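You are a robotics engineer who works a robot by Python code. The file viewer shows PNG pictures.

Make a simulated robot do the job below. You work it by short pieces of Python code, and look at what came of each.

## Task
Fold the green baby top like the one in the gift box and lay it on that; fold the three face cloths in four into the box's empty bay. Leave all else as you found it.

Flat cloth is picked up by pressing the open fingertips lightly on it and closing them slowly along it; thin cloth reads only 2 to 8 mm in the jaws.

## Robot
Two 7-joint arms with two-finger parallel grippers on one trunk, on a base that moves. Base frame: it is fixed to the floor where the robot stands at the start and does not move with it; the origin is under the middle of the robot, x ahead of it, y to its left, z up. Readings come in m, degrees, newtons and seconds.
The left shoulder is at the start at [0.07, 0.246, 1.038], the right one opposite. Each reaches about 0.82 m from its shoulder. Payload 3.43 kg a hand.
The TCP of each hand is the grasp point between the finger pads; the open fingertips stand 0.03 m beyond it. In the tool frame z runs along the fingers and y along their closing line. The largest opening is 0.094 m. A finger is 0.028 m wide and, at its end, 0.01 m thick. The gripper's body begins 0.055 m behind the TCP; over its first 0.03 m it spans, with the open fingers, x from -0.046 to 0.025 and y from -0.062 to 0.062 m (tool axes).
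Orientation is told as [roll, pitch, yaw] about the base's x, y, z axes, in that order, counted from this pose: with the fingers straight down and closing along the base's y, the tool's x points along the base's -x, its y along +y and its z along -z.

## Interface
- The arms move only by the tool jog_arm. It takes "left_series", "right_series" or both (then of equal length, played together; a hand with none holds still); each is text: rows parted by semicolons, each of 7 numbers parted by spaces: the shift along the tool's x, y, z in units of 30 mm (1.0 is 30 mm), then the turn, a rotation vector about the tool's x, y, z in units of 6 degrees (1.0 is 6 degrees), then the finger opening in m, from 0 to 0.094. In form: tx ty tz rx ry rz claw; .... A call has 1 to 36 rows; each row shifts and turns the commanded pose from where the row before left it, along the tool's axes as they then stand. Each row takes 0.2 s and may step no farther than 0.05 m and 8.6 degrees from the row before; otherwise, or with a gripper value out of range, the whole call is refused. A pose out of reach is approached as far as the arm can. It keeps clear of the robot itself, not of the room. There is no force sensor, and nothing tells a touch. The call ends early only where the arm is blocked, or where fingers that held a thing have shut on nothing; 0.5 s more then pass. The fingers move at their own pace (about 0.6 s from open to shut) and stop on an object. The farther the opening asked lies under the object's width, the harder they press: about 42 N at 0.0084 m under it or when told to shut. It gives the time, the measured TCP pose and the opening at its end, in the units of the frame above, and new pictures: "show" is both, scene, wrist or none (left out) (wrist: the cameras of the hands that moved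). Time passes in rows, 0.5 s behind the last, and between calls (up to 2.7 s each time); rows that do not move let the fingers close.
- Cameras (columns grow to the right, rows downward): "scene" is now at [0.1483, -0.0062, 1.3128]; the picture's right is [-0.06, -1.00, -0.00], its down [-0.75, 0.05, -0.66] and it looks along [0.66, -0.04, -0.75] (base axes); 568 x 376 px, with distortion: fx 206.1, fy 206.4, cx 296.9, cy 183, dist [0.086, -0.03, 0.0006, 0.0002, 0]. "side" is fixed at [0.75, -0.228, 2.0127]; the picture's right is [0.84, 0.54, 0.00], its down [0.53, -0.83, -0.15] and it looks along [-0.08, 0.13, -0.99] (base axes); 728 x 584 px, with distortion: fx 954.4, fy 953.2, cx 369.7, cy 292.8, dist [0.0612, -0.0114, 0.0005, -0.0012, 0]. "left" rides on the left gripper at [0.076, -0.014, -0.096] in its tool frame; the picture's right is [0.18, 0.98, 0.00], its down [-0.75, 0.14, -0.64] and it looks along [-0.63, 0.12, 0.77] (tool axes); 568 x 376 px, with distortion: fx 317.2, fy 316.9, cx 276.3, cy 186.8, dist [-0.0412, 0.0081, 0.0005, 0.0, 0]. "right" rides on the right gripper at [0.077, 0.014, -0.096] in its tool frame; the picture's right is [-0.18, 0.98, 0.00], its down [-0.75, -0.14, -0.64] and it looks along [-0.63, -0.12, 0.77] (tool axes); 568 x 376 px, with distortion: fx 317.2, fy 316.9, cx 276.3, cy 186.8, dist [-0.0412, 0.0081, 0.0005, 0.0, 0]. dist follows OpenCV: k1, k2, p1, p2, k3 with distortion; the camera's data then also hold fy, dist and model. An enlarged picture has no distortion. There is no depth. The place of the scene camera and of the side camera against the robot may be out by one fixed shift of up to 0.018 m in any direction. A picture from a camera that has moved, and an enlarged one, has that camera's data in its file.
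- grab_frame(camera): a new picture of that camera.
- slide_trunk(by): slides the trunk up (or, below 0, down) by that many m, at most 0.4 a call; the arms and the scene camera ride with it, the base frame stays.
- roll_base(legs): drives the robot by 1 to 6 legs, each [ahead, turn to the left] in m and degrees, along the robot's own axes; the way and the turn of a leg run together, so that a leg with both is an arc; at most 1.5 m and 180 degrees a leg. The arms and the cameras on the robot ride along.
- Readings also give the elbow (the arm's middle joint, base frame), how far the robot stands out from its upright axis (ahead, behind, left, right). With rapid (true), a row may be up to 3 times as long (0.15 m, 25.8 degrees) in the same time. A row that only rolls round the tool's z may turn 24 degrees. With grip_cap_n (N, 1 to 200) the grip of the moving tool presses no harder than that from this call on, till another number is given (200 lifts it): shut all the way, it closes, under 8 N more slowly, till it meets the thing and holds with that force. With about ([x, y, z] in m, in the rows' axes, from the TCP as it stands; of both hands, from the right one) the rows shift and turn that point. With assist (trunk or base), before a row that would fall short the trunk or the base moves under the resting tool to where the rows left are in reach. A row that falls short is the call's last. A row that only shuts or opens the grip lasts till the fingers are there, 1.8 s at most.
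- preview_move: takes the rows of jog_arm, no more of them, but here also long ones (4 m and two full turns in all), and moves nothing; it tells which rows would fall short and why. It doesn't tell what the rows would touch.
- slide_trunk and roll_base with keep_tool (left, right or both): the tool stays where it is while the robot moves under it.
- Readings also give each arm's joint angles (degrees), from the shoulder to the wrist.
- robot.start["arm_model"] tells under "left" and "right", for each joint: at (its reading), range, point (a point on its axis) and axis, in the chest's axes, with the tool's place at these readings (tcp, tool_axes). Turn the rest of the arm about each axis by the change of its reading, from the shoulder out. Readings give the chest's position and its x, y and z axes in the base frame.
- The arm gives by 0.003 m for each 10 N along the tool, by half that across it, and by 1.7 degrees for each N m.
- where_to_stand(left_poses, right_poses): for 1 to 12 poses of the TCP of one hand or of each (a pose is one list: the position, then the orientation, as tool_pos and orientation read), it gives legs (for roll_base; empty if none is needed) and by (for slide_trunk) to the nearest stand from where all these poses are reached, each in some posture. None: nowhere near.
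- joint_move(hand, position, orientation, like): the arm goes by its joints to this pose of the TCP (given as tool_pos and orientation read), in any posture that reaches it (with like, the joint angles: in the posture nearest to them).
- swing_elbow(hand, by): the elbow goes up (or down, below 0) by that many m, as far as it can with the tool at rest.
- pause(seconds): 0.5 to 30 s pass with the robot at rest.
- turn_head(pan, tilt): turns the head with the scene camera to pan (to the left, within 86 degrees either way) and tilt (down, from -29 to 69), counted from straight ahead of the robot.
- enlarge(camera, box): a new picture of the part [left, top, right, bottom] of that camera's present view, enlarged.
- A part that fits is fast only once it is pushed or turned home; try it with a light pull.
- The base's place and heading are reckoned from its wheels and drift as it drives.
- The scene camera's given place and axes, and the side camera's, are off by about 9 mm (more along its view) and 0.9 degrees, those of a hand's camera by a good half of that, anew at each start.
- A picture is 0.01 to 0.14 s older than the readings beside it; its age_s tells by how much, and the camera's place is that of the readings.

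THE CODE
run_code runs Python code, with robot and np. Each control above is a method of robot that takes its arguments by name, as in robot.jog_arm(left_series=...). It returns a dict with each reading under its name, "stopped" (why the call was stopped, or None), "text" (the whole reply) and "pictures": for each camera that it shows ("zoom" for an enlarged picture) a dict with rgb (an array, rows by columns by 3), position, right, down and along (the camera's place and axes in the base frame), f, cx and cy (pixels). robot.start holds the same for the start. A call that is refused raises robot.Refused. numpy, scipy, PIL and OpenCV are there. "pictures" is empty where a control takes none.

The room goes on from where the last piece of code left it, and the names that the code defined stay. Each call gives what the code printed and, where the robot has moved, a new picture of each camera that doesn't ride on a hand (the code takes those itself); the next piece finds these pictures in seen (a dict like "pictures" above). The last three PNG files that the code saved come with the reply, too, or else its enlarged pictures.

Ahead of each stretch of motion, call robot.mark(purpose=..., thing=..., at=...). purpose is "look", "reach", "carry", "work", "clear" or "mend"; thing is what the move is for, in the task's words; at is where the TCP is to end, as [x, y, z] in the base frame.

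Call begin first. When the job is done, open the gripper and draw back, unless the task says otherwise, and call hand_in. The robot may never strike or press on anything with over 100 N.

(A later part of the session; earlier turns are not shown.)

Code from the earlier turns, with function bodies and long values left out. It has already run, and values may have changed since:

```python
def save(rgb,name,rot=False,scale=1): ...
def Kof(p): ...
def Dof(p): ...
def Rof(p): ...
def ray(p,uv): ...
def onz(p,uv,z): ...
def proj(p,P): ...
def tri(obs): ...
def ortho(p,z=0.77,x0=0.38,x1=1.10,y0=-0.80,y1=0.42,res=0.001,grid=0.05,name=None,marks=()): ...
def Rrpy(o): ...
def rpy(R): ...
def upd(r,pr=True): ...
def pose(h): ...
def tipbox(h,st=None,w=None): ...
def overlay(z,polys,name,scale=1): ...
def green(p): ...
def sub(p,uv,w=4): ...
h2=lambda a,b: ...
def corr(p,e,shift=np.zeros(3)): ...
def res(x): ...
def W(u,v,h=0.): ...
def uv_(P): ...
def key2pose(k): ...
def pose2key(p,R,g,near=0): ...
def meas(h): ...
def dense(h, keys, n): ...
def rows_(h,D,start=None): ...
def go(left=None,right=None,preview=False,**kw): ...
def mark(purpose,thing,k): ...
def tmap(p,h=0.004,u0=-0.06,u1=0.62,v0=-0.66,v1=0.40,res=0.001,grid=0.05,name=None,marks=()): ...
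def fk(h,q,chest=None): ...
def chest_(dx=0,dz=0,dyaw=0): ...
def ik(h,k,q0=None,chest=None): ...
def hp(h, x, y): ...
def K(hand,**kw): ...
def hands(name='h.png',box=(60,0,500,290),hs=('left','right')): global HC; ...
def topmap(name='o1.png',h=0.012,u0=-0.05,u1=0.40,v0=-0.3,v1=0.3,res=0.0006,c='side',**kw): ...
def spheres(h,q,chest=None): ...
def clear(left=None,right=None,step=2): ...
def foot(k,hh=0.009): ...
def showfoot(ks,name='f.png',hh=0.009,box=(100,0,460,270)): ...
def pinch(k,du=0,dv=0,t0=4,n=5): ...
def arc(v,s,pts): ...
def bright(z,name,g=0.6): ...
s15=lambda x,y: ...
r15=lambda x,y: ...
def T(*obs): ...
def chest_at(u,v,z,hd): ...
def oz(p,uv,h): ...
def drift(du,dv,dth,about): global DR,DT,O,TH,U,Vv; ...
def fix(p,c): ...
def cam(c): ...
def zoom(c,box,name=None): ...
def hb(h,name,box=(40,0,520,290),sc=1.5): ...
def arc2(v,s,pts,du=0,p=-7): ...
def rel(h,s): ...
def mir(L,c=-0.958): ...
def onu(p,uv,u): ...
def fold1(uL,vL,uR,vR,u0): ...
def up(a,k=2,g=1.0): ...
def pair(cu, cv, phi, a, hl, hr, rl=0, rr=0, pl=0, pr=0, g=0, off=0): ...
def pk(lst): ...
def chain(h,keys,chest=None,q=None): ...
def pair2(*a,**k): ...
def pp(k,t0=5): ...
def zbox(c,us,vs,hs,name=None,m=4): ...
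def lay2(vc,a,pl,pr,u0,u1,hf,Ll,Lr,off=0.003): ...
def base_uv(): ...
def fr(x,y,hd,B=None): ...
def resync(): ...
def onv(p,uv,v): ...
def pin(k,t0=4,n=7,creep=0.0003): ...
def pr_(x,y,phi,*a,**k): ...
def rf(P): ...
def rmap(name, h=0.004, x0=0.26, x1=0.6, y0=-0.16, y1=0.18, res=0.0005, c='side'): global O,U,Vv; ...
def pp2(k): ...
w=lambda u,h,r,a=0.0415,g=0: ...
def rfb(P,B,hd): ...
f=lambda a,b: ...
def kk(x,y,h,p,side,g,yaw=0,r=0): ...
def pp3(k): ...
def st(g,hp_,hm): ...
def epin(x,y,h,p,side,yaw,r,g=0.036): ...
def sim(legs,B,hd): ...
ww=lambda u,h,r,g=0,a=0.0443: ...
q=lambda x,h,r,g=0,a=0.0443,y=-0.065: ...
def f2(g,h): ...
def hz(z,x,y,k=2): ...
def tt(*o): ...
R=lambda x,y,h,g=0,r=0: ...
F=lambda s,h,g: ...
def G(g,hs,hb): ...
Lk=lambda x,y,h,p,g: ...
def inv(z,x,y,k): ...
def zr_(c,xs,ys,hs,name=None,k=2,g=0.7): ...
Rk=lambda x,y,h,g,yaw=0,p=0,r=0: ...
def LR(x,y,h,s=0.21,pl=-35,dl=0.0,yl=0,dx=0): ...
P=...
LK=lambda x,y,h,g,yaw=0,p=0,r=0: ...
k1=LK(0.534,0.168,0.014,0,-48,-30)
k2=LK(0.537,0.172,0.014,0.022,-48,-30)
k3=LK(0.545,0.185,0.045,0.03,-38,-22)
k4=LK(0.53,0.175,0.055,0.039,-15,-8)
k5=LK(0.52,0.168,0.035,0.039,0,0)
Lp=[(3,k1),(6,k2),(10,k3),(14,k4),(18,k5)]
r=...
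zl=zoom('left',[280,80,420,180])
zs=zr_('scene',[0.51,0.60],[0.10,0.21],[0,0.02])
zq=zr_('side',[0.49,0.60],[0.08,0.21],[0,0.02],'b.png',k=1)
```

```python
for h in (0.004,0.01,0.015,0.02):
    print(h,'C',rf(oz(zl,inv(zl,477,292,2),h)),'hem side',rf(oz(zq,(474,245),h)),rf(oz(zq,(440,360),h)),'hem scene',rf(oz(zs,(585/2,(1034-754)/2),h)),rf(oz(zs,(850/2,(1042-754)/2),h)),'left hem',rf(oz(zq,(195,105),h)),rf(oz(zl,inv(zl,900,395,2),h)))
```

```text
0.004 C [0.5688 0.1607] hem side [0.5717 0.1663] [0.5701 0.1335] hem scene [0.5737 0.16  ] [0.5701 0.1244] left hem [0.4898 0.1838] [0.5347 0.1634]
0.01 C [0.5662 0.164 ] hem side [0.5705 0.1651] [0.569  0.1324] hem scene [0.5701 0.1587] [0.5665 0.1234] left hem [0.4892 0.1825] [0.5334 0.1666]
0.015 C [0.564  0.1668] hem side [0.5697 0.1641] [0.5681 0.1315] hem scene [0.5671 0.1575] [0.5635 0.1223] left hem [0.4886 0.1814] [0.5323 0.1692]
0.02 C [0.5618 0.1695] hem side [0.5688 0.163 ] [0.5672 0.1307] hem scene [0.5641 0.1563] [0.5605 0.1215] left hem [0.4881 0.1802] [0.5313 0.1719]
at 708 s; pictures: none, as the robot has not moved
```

```python
k=LK(0.542,0.159,0.0047,0.039,-2)
a=k.copy();a[2]+=0.024
r=go(left=[(4,a)]+pin(k,9,7))
hands('c.png',box=(100,0,480,260))
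z=rmap('a.png',h=0.004,x0=0.26,x1=0.60,y0=-0.12,y1=0.22,res=0.0004)
```

```text
t 713.2 stopped None
  left at [  0.398    0.0623   0.0059   0.2      0.     -80.25     0.0023] err [-0.0001 -0.0005  0.0002  0.2     0.     -0.1841] q [68.9, 30.8, 82.8, 75.3, -80.9, -80.8, -20.8] el [0.568, 0.212, 1.121]
at 713 s; pictures: scene, side, c.png, a.png
```

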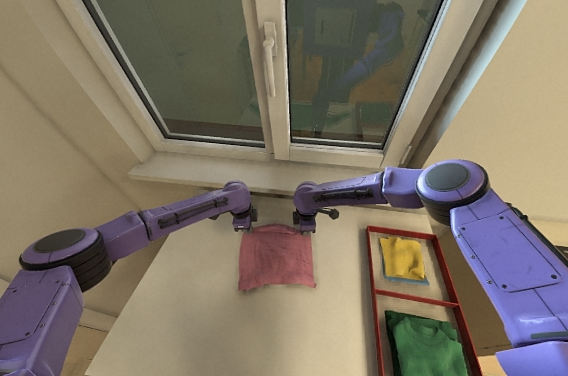

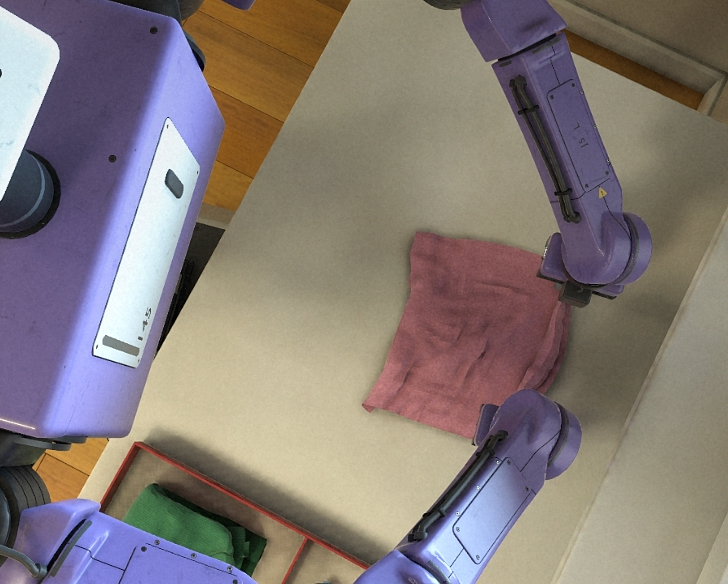

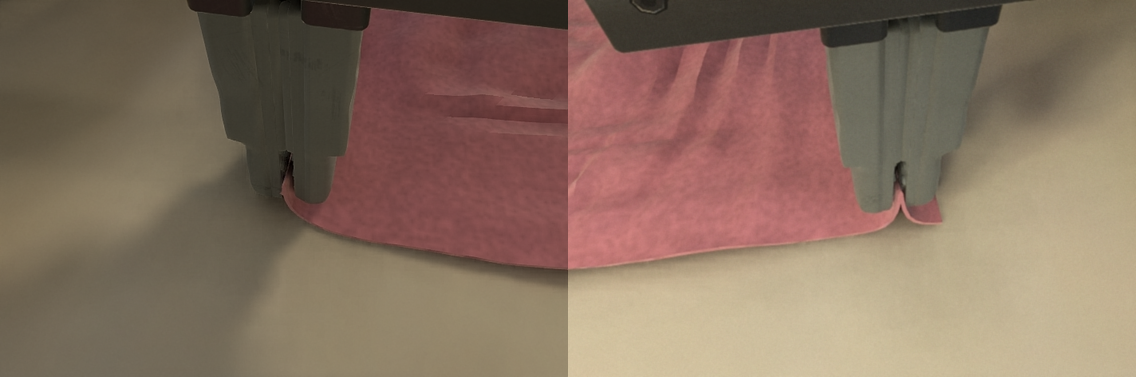

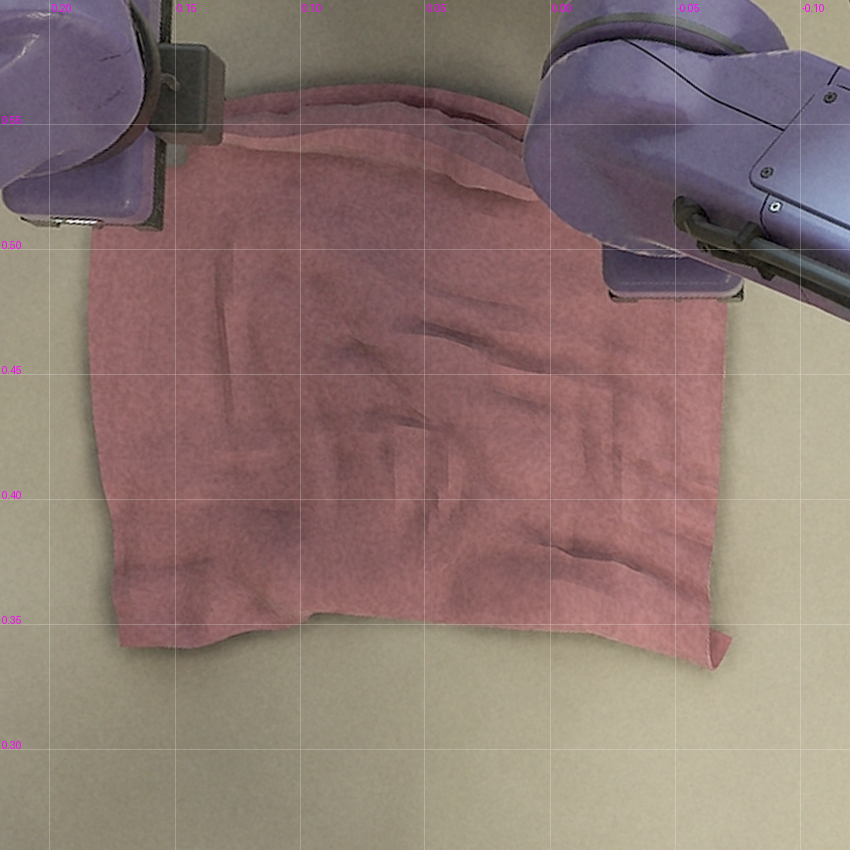

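```python
zl=zoom('left',[230,80,350,160]);zr=zoom('right',[200,70,320,150])
save(np.vstack([up(zl['rgb'][::-1,::-1],2,0.8),up(zr['rgb'][::-1,::-1],2,0.9)]),'a.png')
a_=0.106
PA=[(3,pr_(0.52,0.052,3,0.107,0.04,0.045)),(8,pr_(0.475,0.06,-15,a_,0.16,0.16)),(14,pr_(0.44,0.08,-52,a_,0.25,0.25)),(22,pr_(0.42,0.10,-90,a_,0.262,0.262))]
r=go(**pk(PA),preview=True);clear(**pk(PA),step=3)
PB=[(3,pr_(0.52,0.052,10,0.107,0.04,0.045)),(8,pr_(0.475,0.02,25,a_,0.16,0.16)),(14,pr_(0.44,-0.05,58,a_,0.25,0.25)),(22,pr_(0.42,-0.09,90,a_,0.262,0.262))]
r=go(**pk(PB),preview=True);clear(**pk(PB),step=3)
```

```text
left max step [0.033 6.779]
right max step [0.027 6.779]
every row is in reach
clearance [0.08, 0.078, 0.078, 0.077, 0.076, 0.072, 0.077, 0.078]
left max step [0.029 6.121]
right max step [0.031 6.121]
every row is in reach
clearance [0.08, 0.079, 0.077, 0.078, 0.075, 0.073, 0.078, 0.078]
at 713 s; pictures: scene, side, a.png
```

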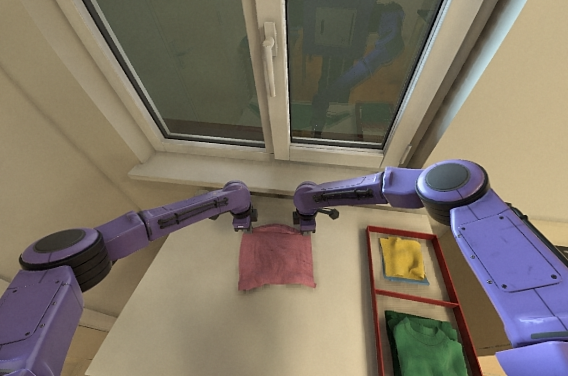

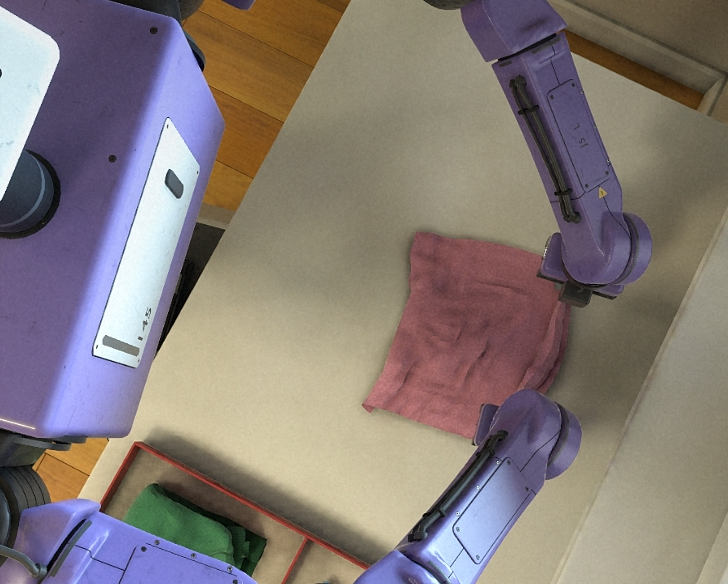

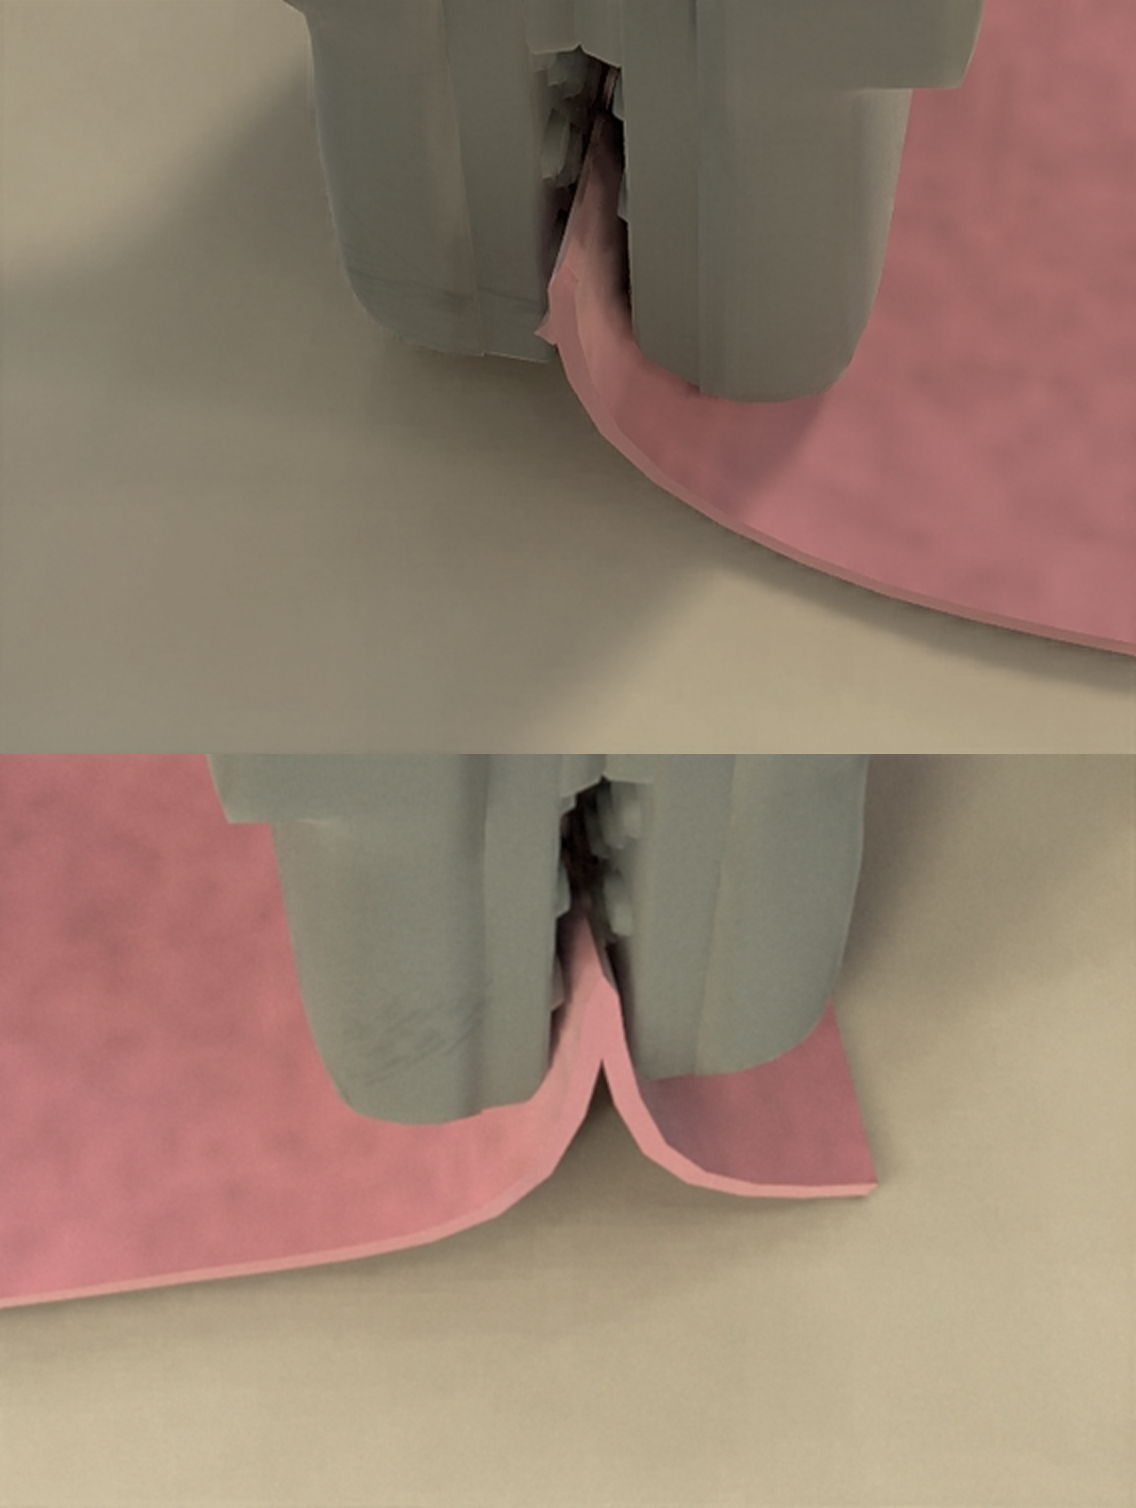

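```python
mark('work','pink face cloth: first fold',PA[-1][1][1])
r=go(**pk(PA))
za=zr_('scene',[0.29,0.56],[0.04,0.16],[0.0,0.28],'a.png',k=2)
hands('c.png',box=(60,0,500,290))
```

```text
t 718.1 stopped None
  left at [ 0.1874 -0.0423  0.2617  0.      0.1    11.95    0.0023] err [ 0.0001 -0.0002 -0.0003  0.      0.1     0.0159] q [114.2, 44.5, 74.5, 137.1, -48.4, -94.5, 117.5] el [0.516, 0.258, 1.304]
  right at [  0.3933   0.0024   0.2622   0.2     -0.1    191.95     0.0025] err [-0.0014  0.0006  0.0002  0.2    -0.1     0.0159] q [99.7, -6.4, 80.6, 58.5, -43.4, -104.6, -83.4] el [0.773, -0.304, 1.262]
at 719 s; pictures: scene, side, a.png, c.png
```

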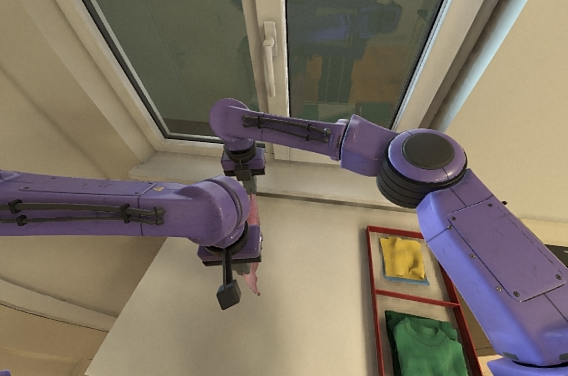

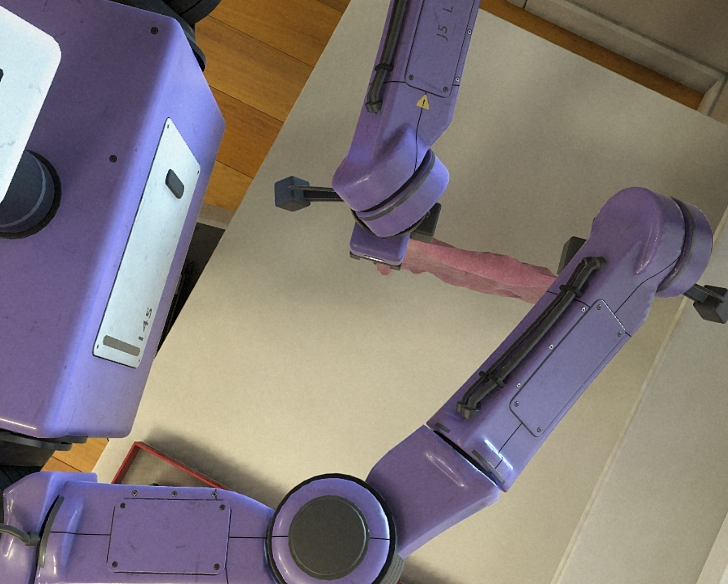

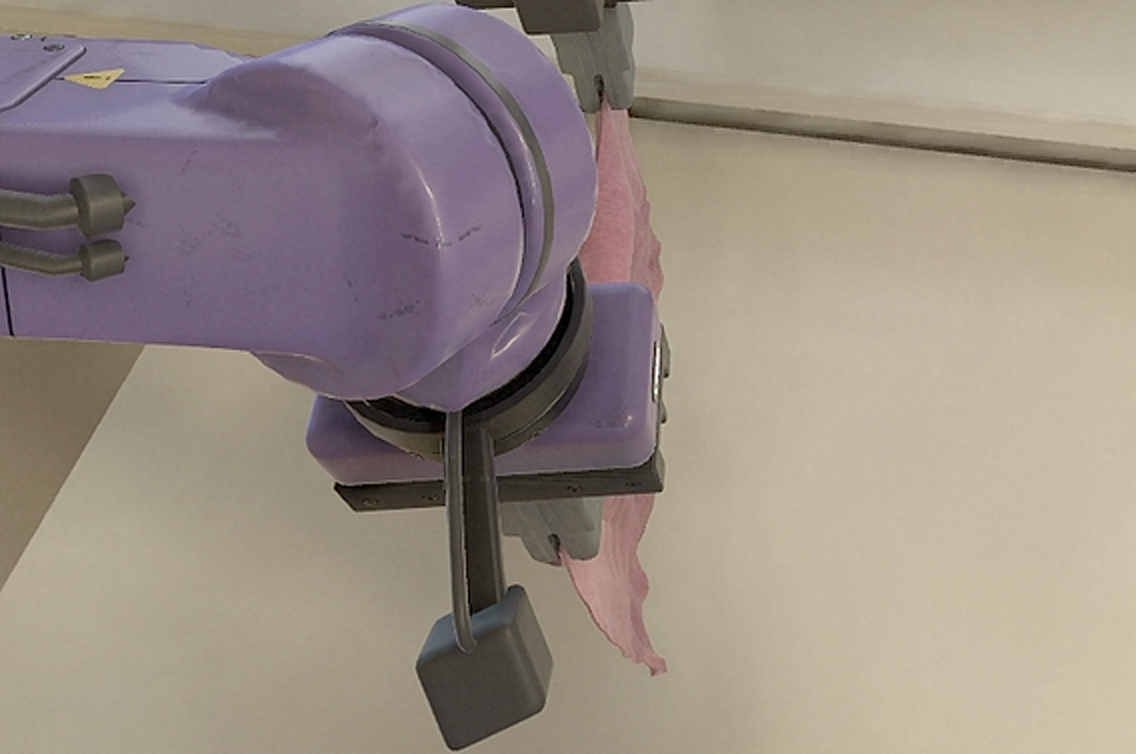

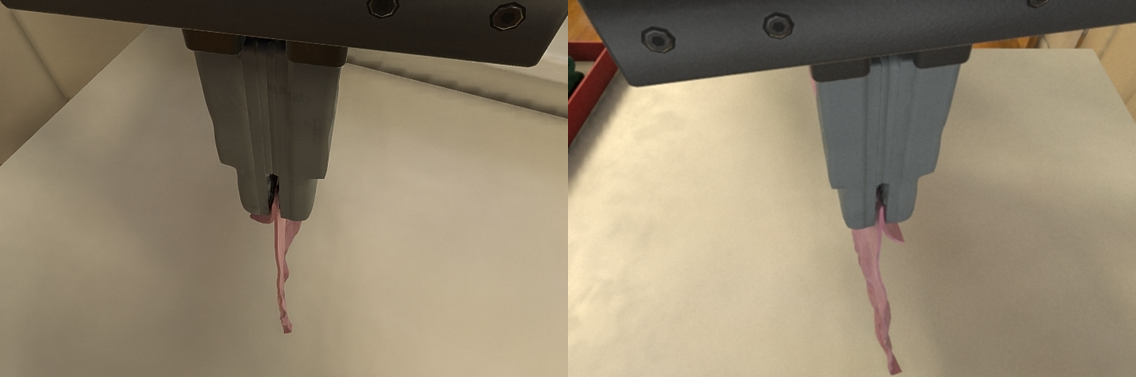

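```python
a_=0.107
Q=lambda y,h,g=0,x=0.42,**k:pr_(x,y,-90,a_,h,h,g=g,**k)
PL=[(4,Q(0.083,0.212)),(7,Q(0.035,0.186)),(10,Q(-0.017,0.138)),(13,Q(-0.07,0.08)),(19,Q(-0.135,0.048))]
r=go(**pk(PL),preview=True);clear(**pk(PL),step=3)
if 'every row' in r['text']:
    r=go(**pk(PL))
    z=rmap('a.png',h=0.004,x0=0.26,x1=0.60,y0=-0.18,y1=0.16,res=0.0003)
    z=rmap('b.png',h=0.004,x0=0.26,x1=0.60,y0=-0.18,y1=0.16,res=0.0004,c='scene')
    hands('c.png',box=(0,0,568,376))
```

```text
left max step [0.029 0.   ]
right max step [0.029 0.   ]
every row is in reach
clearance [0.079, 0.08, 0.08, 0.08, 0.08, 0.076, 0.076]
t 723.4 stopped None
  left at [ 0.2353 -0.2731  0.0481  0.2     0.     11.95    0.0023] err [ 0.0004 -0.0009  0.0001  0.2     0.      0.0159] q [80.9, -9.4, 66.6, 88.4, -76.0, -80.8, 124.4] el [0.658, 0.034, 1.162]
  right at [  0.4436  -0.2279   0.0478   0.2     -0.1    191.85     0.0025] err [-0.0007 -0.     -0.0002  0.2    -0.1    -0.0841] q [81.1, 30.5, 71.7, 83.5, -73.2, -78.9, -102.1] el [0.808, -0.486, 1.169]
at 724 s; pictures: scene, side, a.png, b.png, c.png
```

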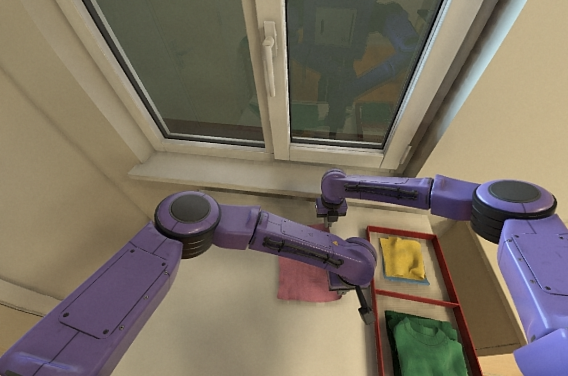

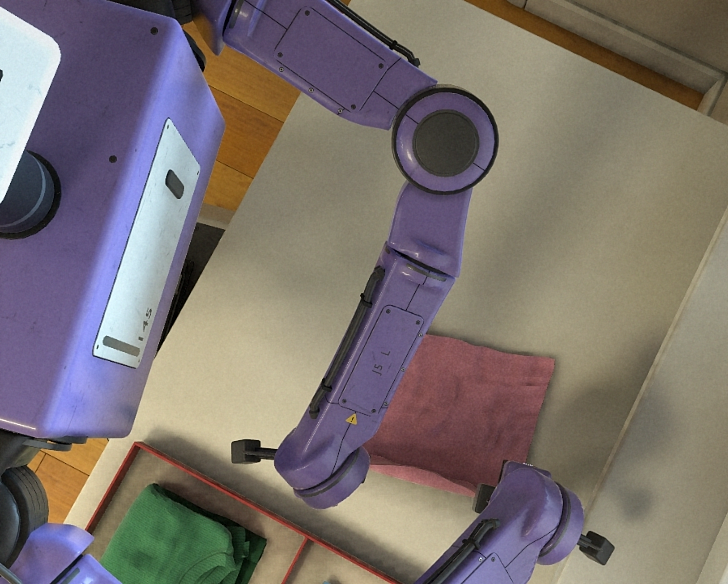

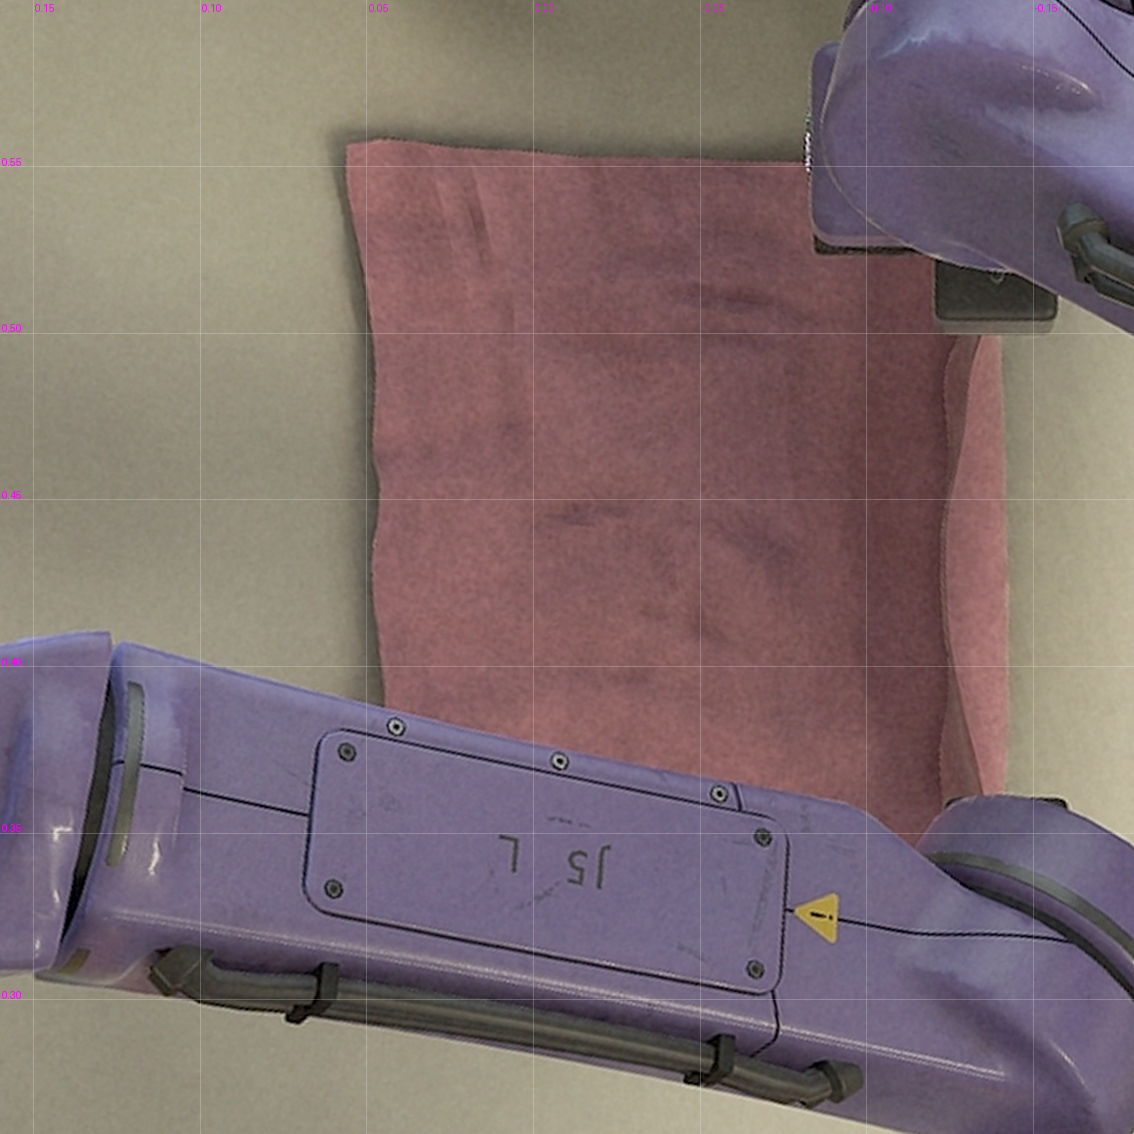

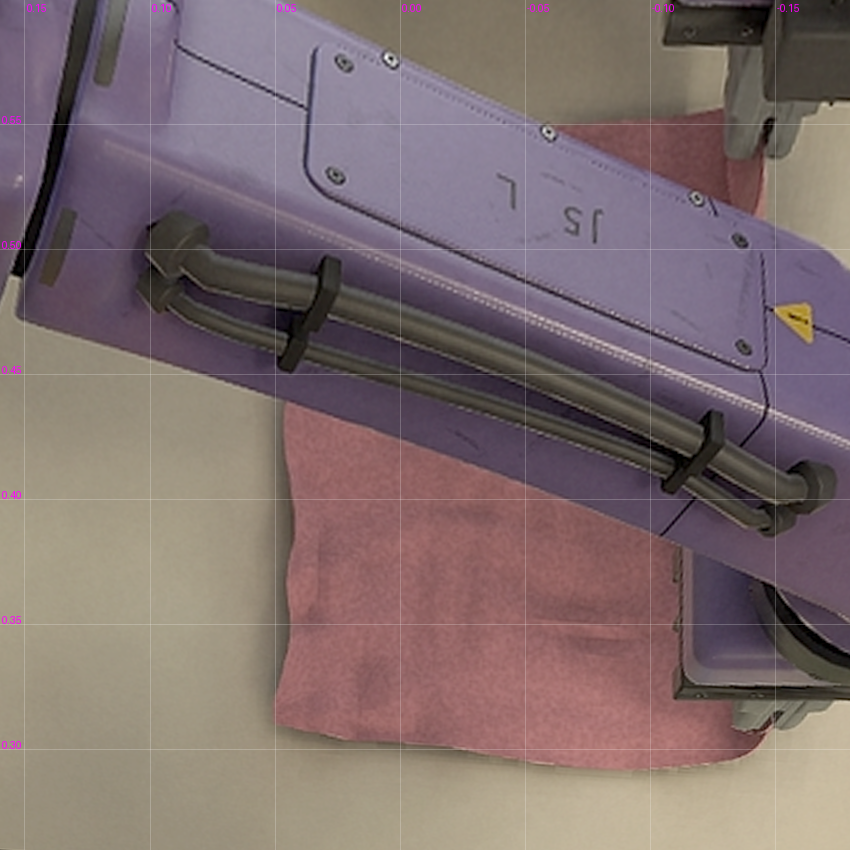

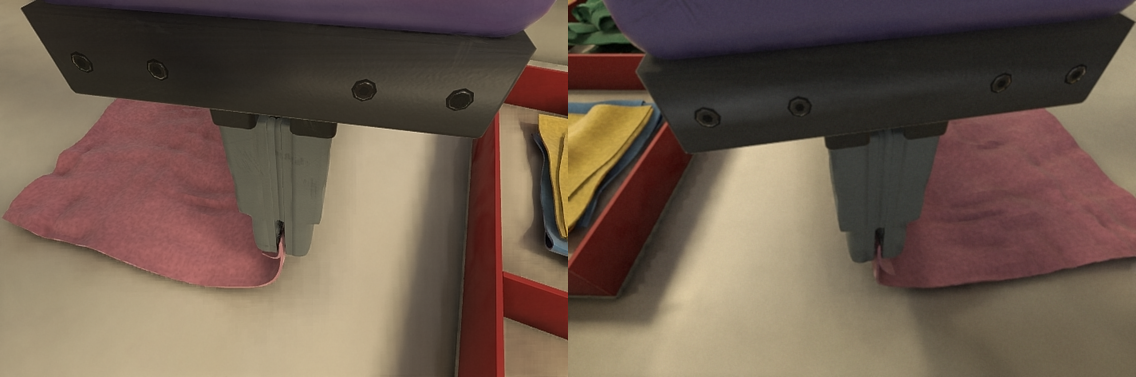

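```python
a_=0.1075
PF=[(4,Q(-0.105,0.063,x=0.422)),(7,Q(-0.065,0.064,x=0.425)),(10,Q(-0.027,0.048,x=0.428)),(15,Q(0.007,0.013,x=0.429))]
mark('work','pink face cloth: first fold',PF[-1][1][1])
r=go(**pk(PF))
z=rmap('a.png',h=0.004,x0=0.26,x1=0.60,y0=-0.18,y1=0.16,res=0.0003)
z=rmap('b.png',h=0.004,x0=0.26,x1=0.60,y0=-0.18,y1=0.16,res=0.0004,c='scene')
hands('c.png',box=(40,0,530,324))
```

```text
t 727.0 stopped None
  left at [ 0.2147 -0.1319  0.0124  0.1     0.     11.95    0.0023] err [ 0.0008 -0.0004 -0.0006  0.1     0.      0.0159] q [81.7, 15.0, 59.0, 108.8, -89.9, -73.2, 121.5] el [0.625, 0.154, 1.163]
  right at [  0.4236  -0.087    0.0129   0.2     -0.1    191.85     0.0025] err [-0.0006  0.     -0.0001  0.2    -0.1    -0.0841] q [74.2, 3.3, 73.0, 57.6, -72.0, -79.2, -99.8] el [0.784, -0.353, 1.132]
at 727 s; pictures: scene, side, a.png, b.png, c.png
```

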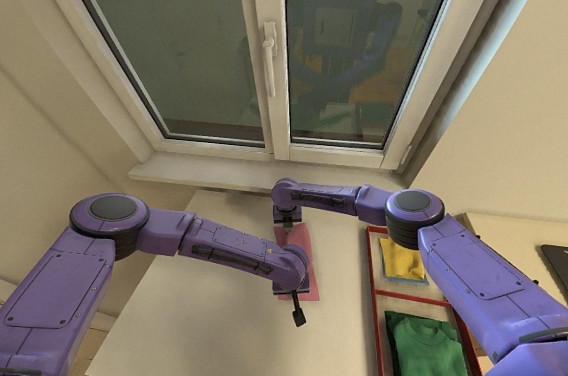

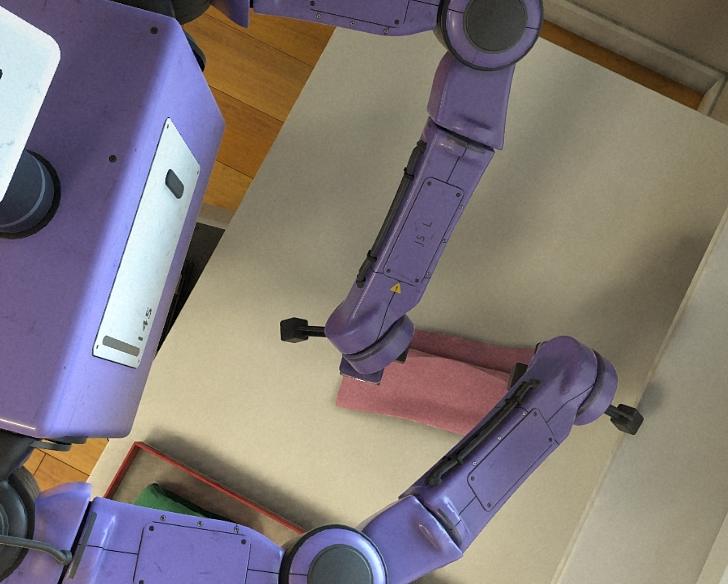

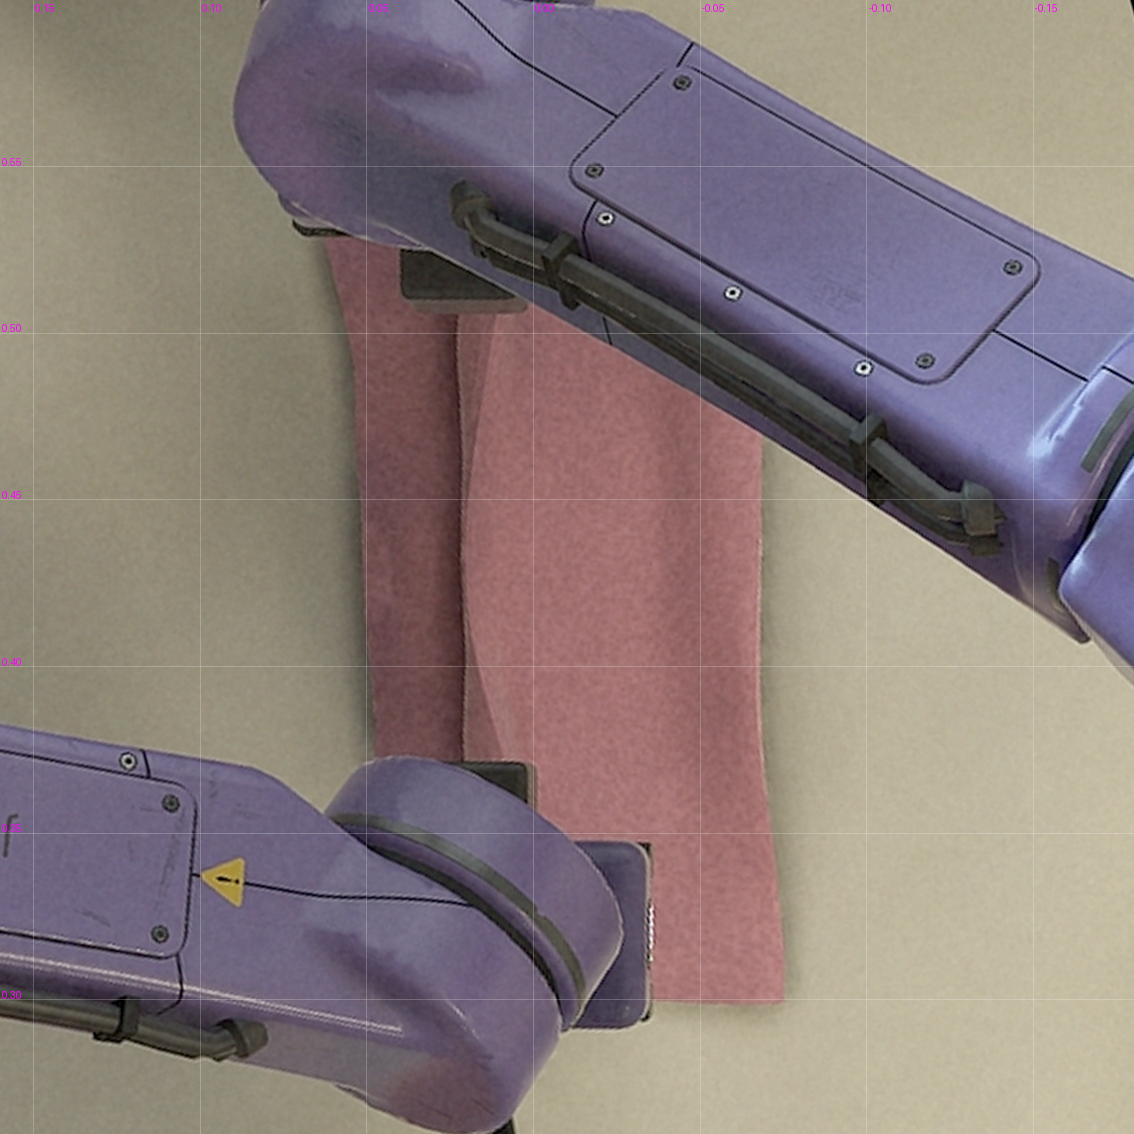

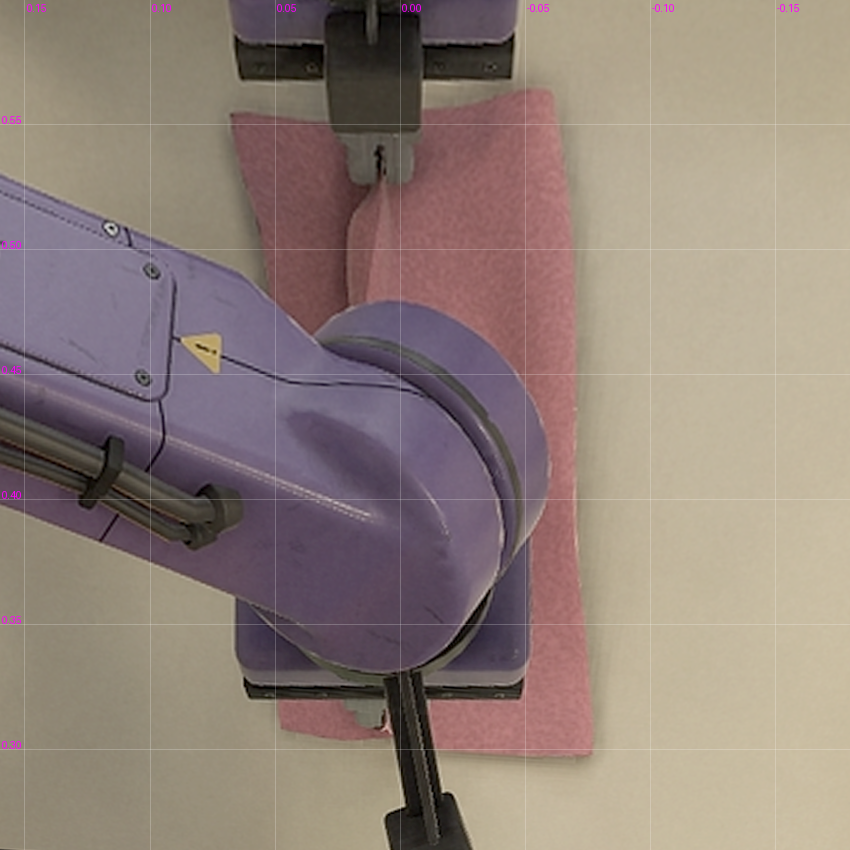

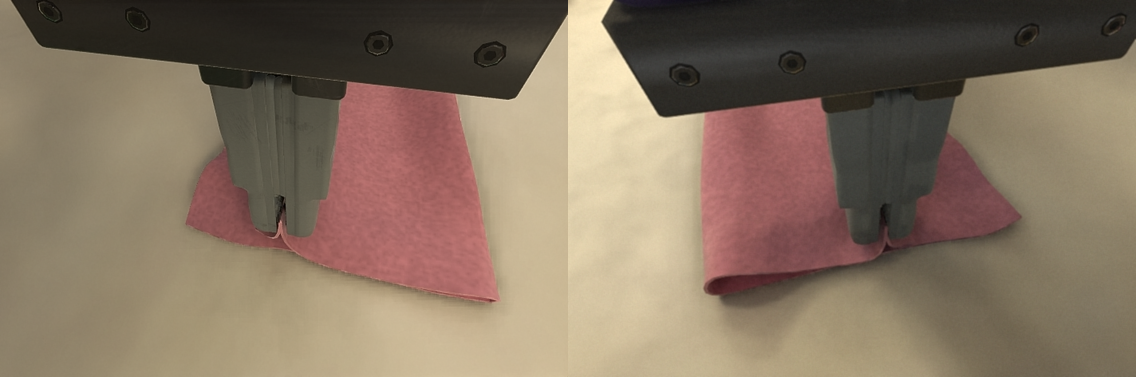

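```python
def Q2(yl,yr,h,g,x=0.429):
    return kk(x-0.1072,yl,h,0,'left',g,92),kk(x+0.1072,yr,h,0,'right',g,92)
PR=[(3,Q2(0.005,0.018,0.011,0)),(5,Q2(0.005,0.018,0.0073,0)),(6,Q2(0.005,0.018,0.0073,0.003)),(13,Q2(0.0225,0.0355,0.0073,0.039)),(14,Q2(0.0225,0.0355,0.0073,0.039)),(19,Q2(0.0225,0.0355,0.06,0.039))]
r=go(**pk(PR),preview=True)
if 'every row' in r['text']:
    r=go(**pk(PR))
    z=rmap('a.png',h=0.004,x0=0.26,x1=0.60,y0=-0.18,y1=0.16,res=0.0004)
    z=rmap('b.png',h=0.004,x0=0.26,x1=0.60,y0=-0.18,y1=0.16,res=0.0004,c='scene')
    hands('c.png',box=(40,0,530,324))
```

```text
left max step [0.015 0.892]
right max step [0.015 0.892]
every row is in reach
t 731.4 stopped None
  left at [ 0.2115 -0.1164  0.0597  0.      0.     13.85    0.0393] err [ 0.0006 -0.0001 -0.0003  0.      0.     -0.0841] q [89.0, 19.6, 60.2, 116.8, -84.5, -75.3, 124.1] el [0.618, 0.175, 1.199]
  right at [  0.4166  -0.0591   0.0596   0.2     -0.1    194.15     0.039 ] err [-0.0014  0.0001 -0.0004  0.2    -0.1     0.2159] q [78.7, 1.0, 74.7, 59.4, -67.7, -84.6, -97.4] el [0.786, -0.34, 1.154]
at 731 s; pictures: scene, side, a.png, b.png, c.png
```

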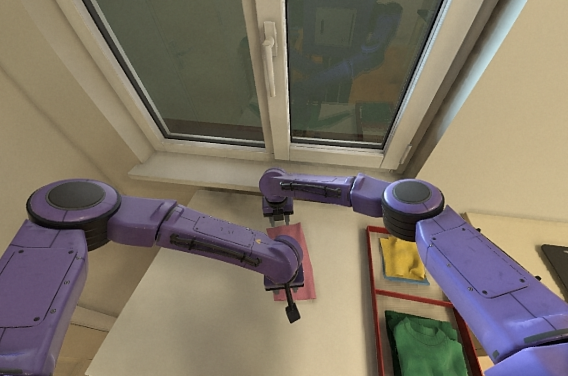

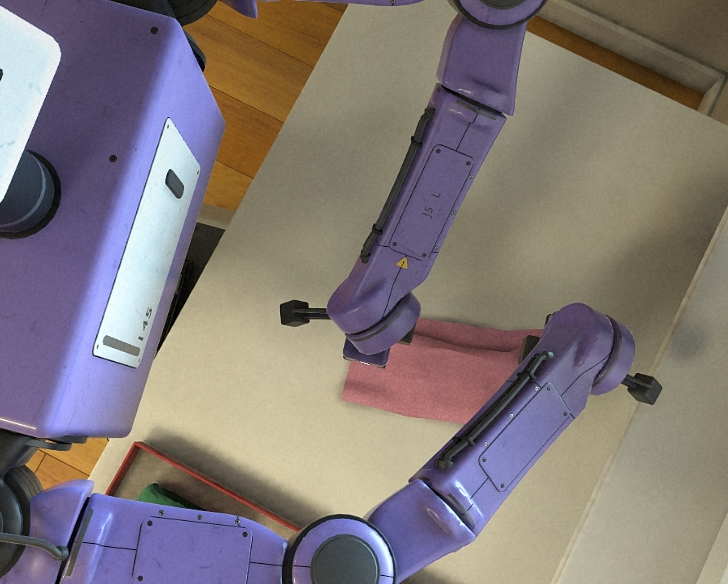

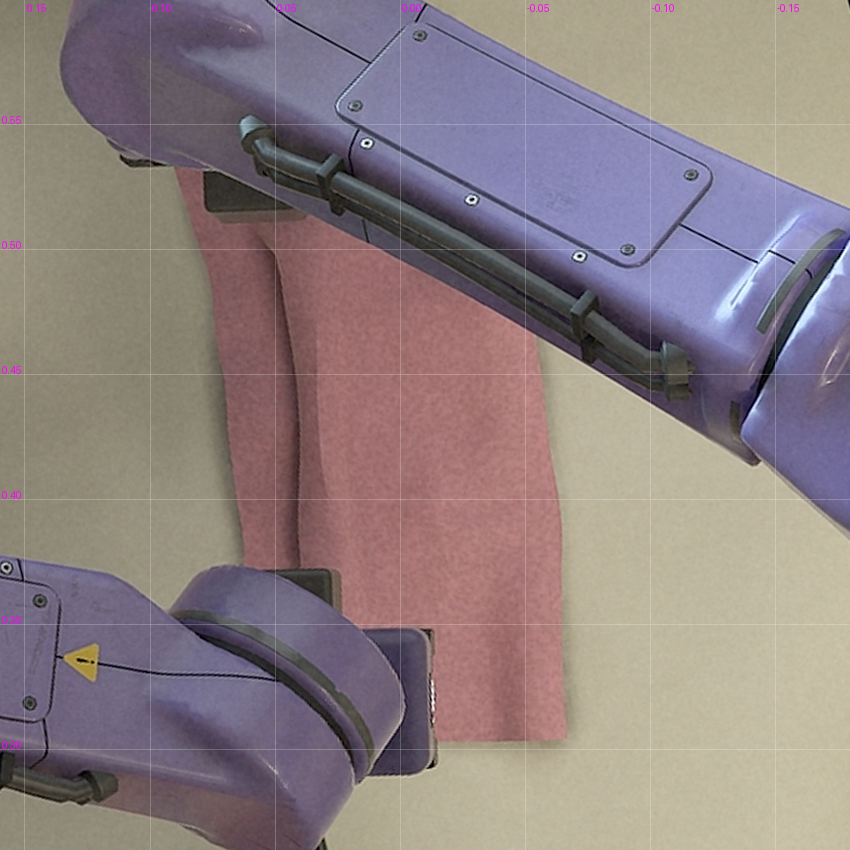

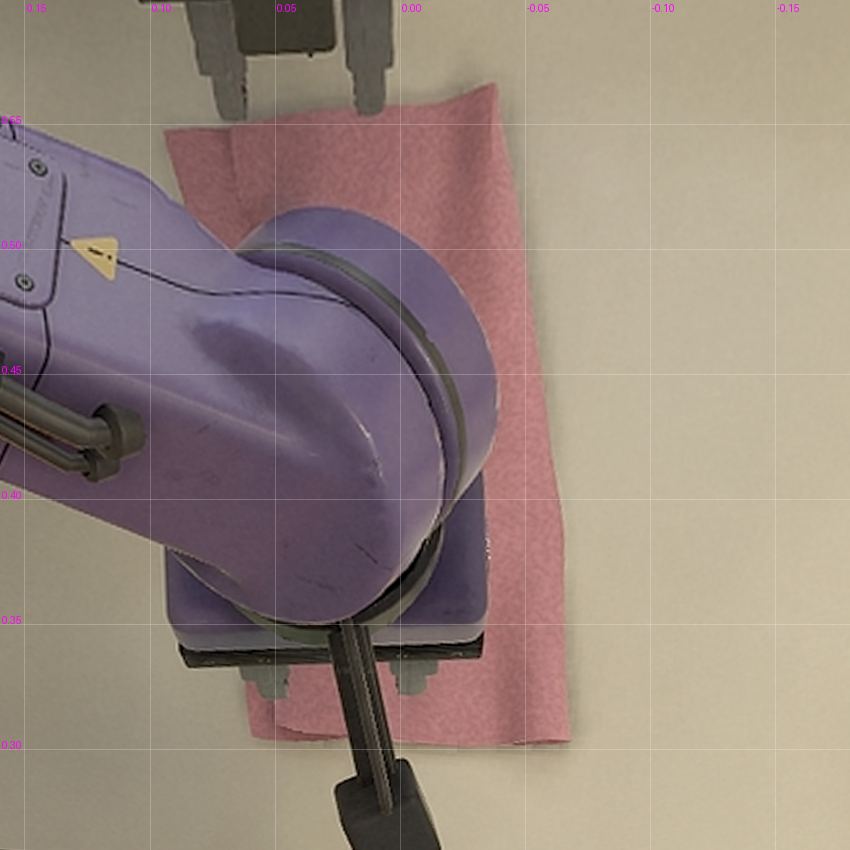

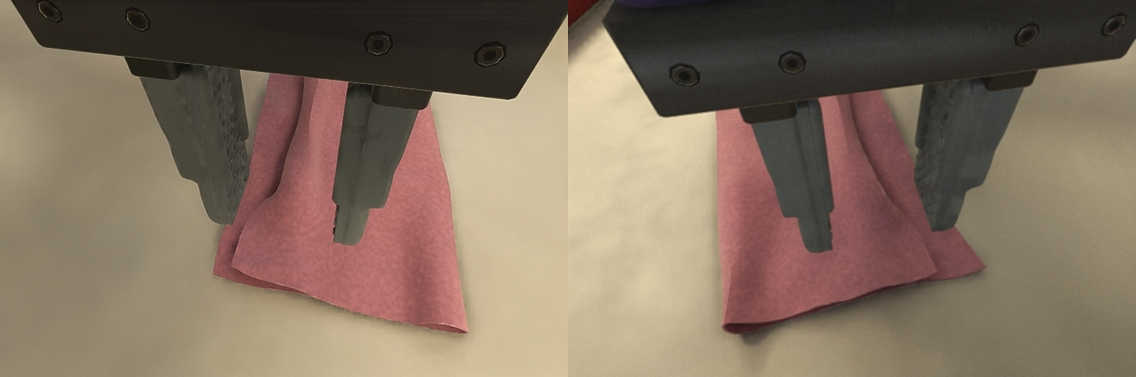

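```python
zl=zoom('left',[200,60,440,220]);zr=zoom('right',[100,60,340,220])
save(np.vstack([up(zl['rgb'][::-1,::-1],2,0.8),up(zr['rgb'][::-1,::-1],2,0.9)]),'a.png')
zq=zr_('side',[0.36,0.54],[0.0,0.1],[0,0.02],'b.png',k=2)
zs=zr_('scene',[0.48,0.58],[-0.05,0.11],[0,0.02],'c.png',k=2)
```

```text
at 731 s; pictures: a.png, b.png, c.png
```

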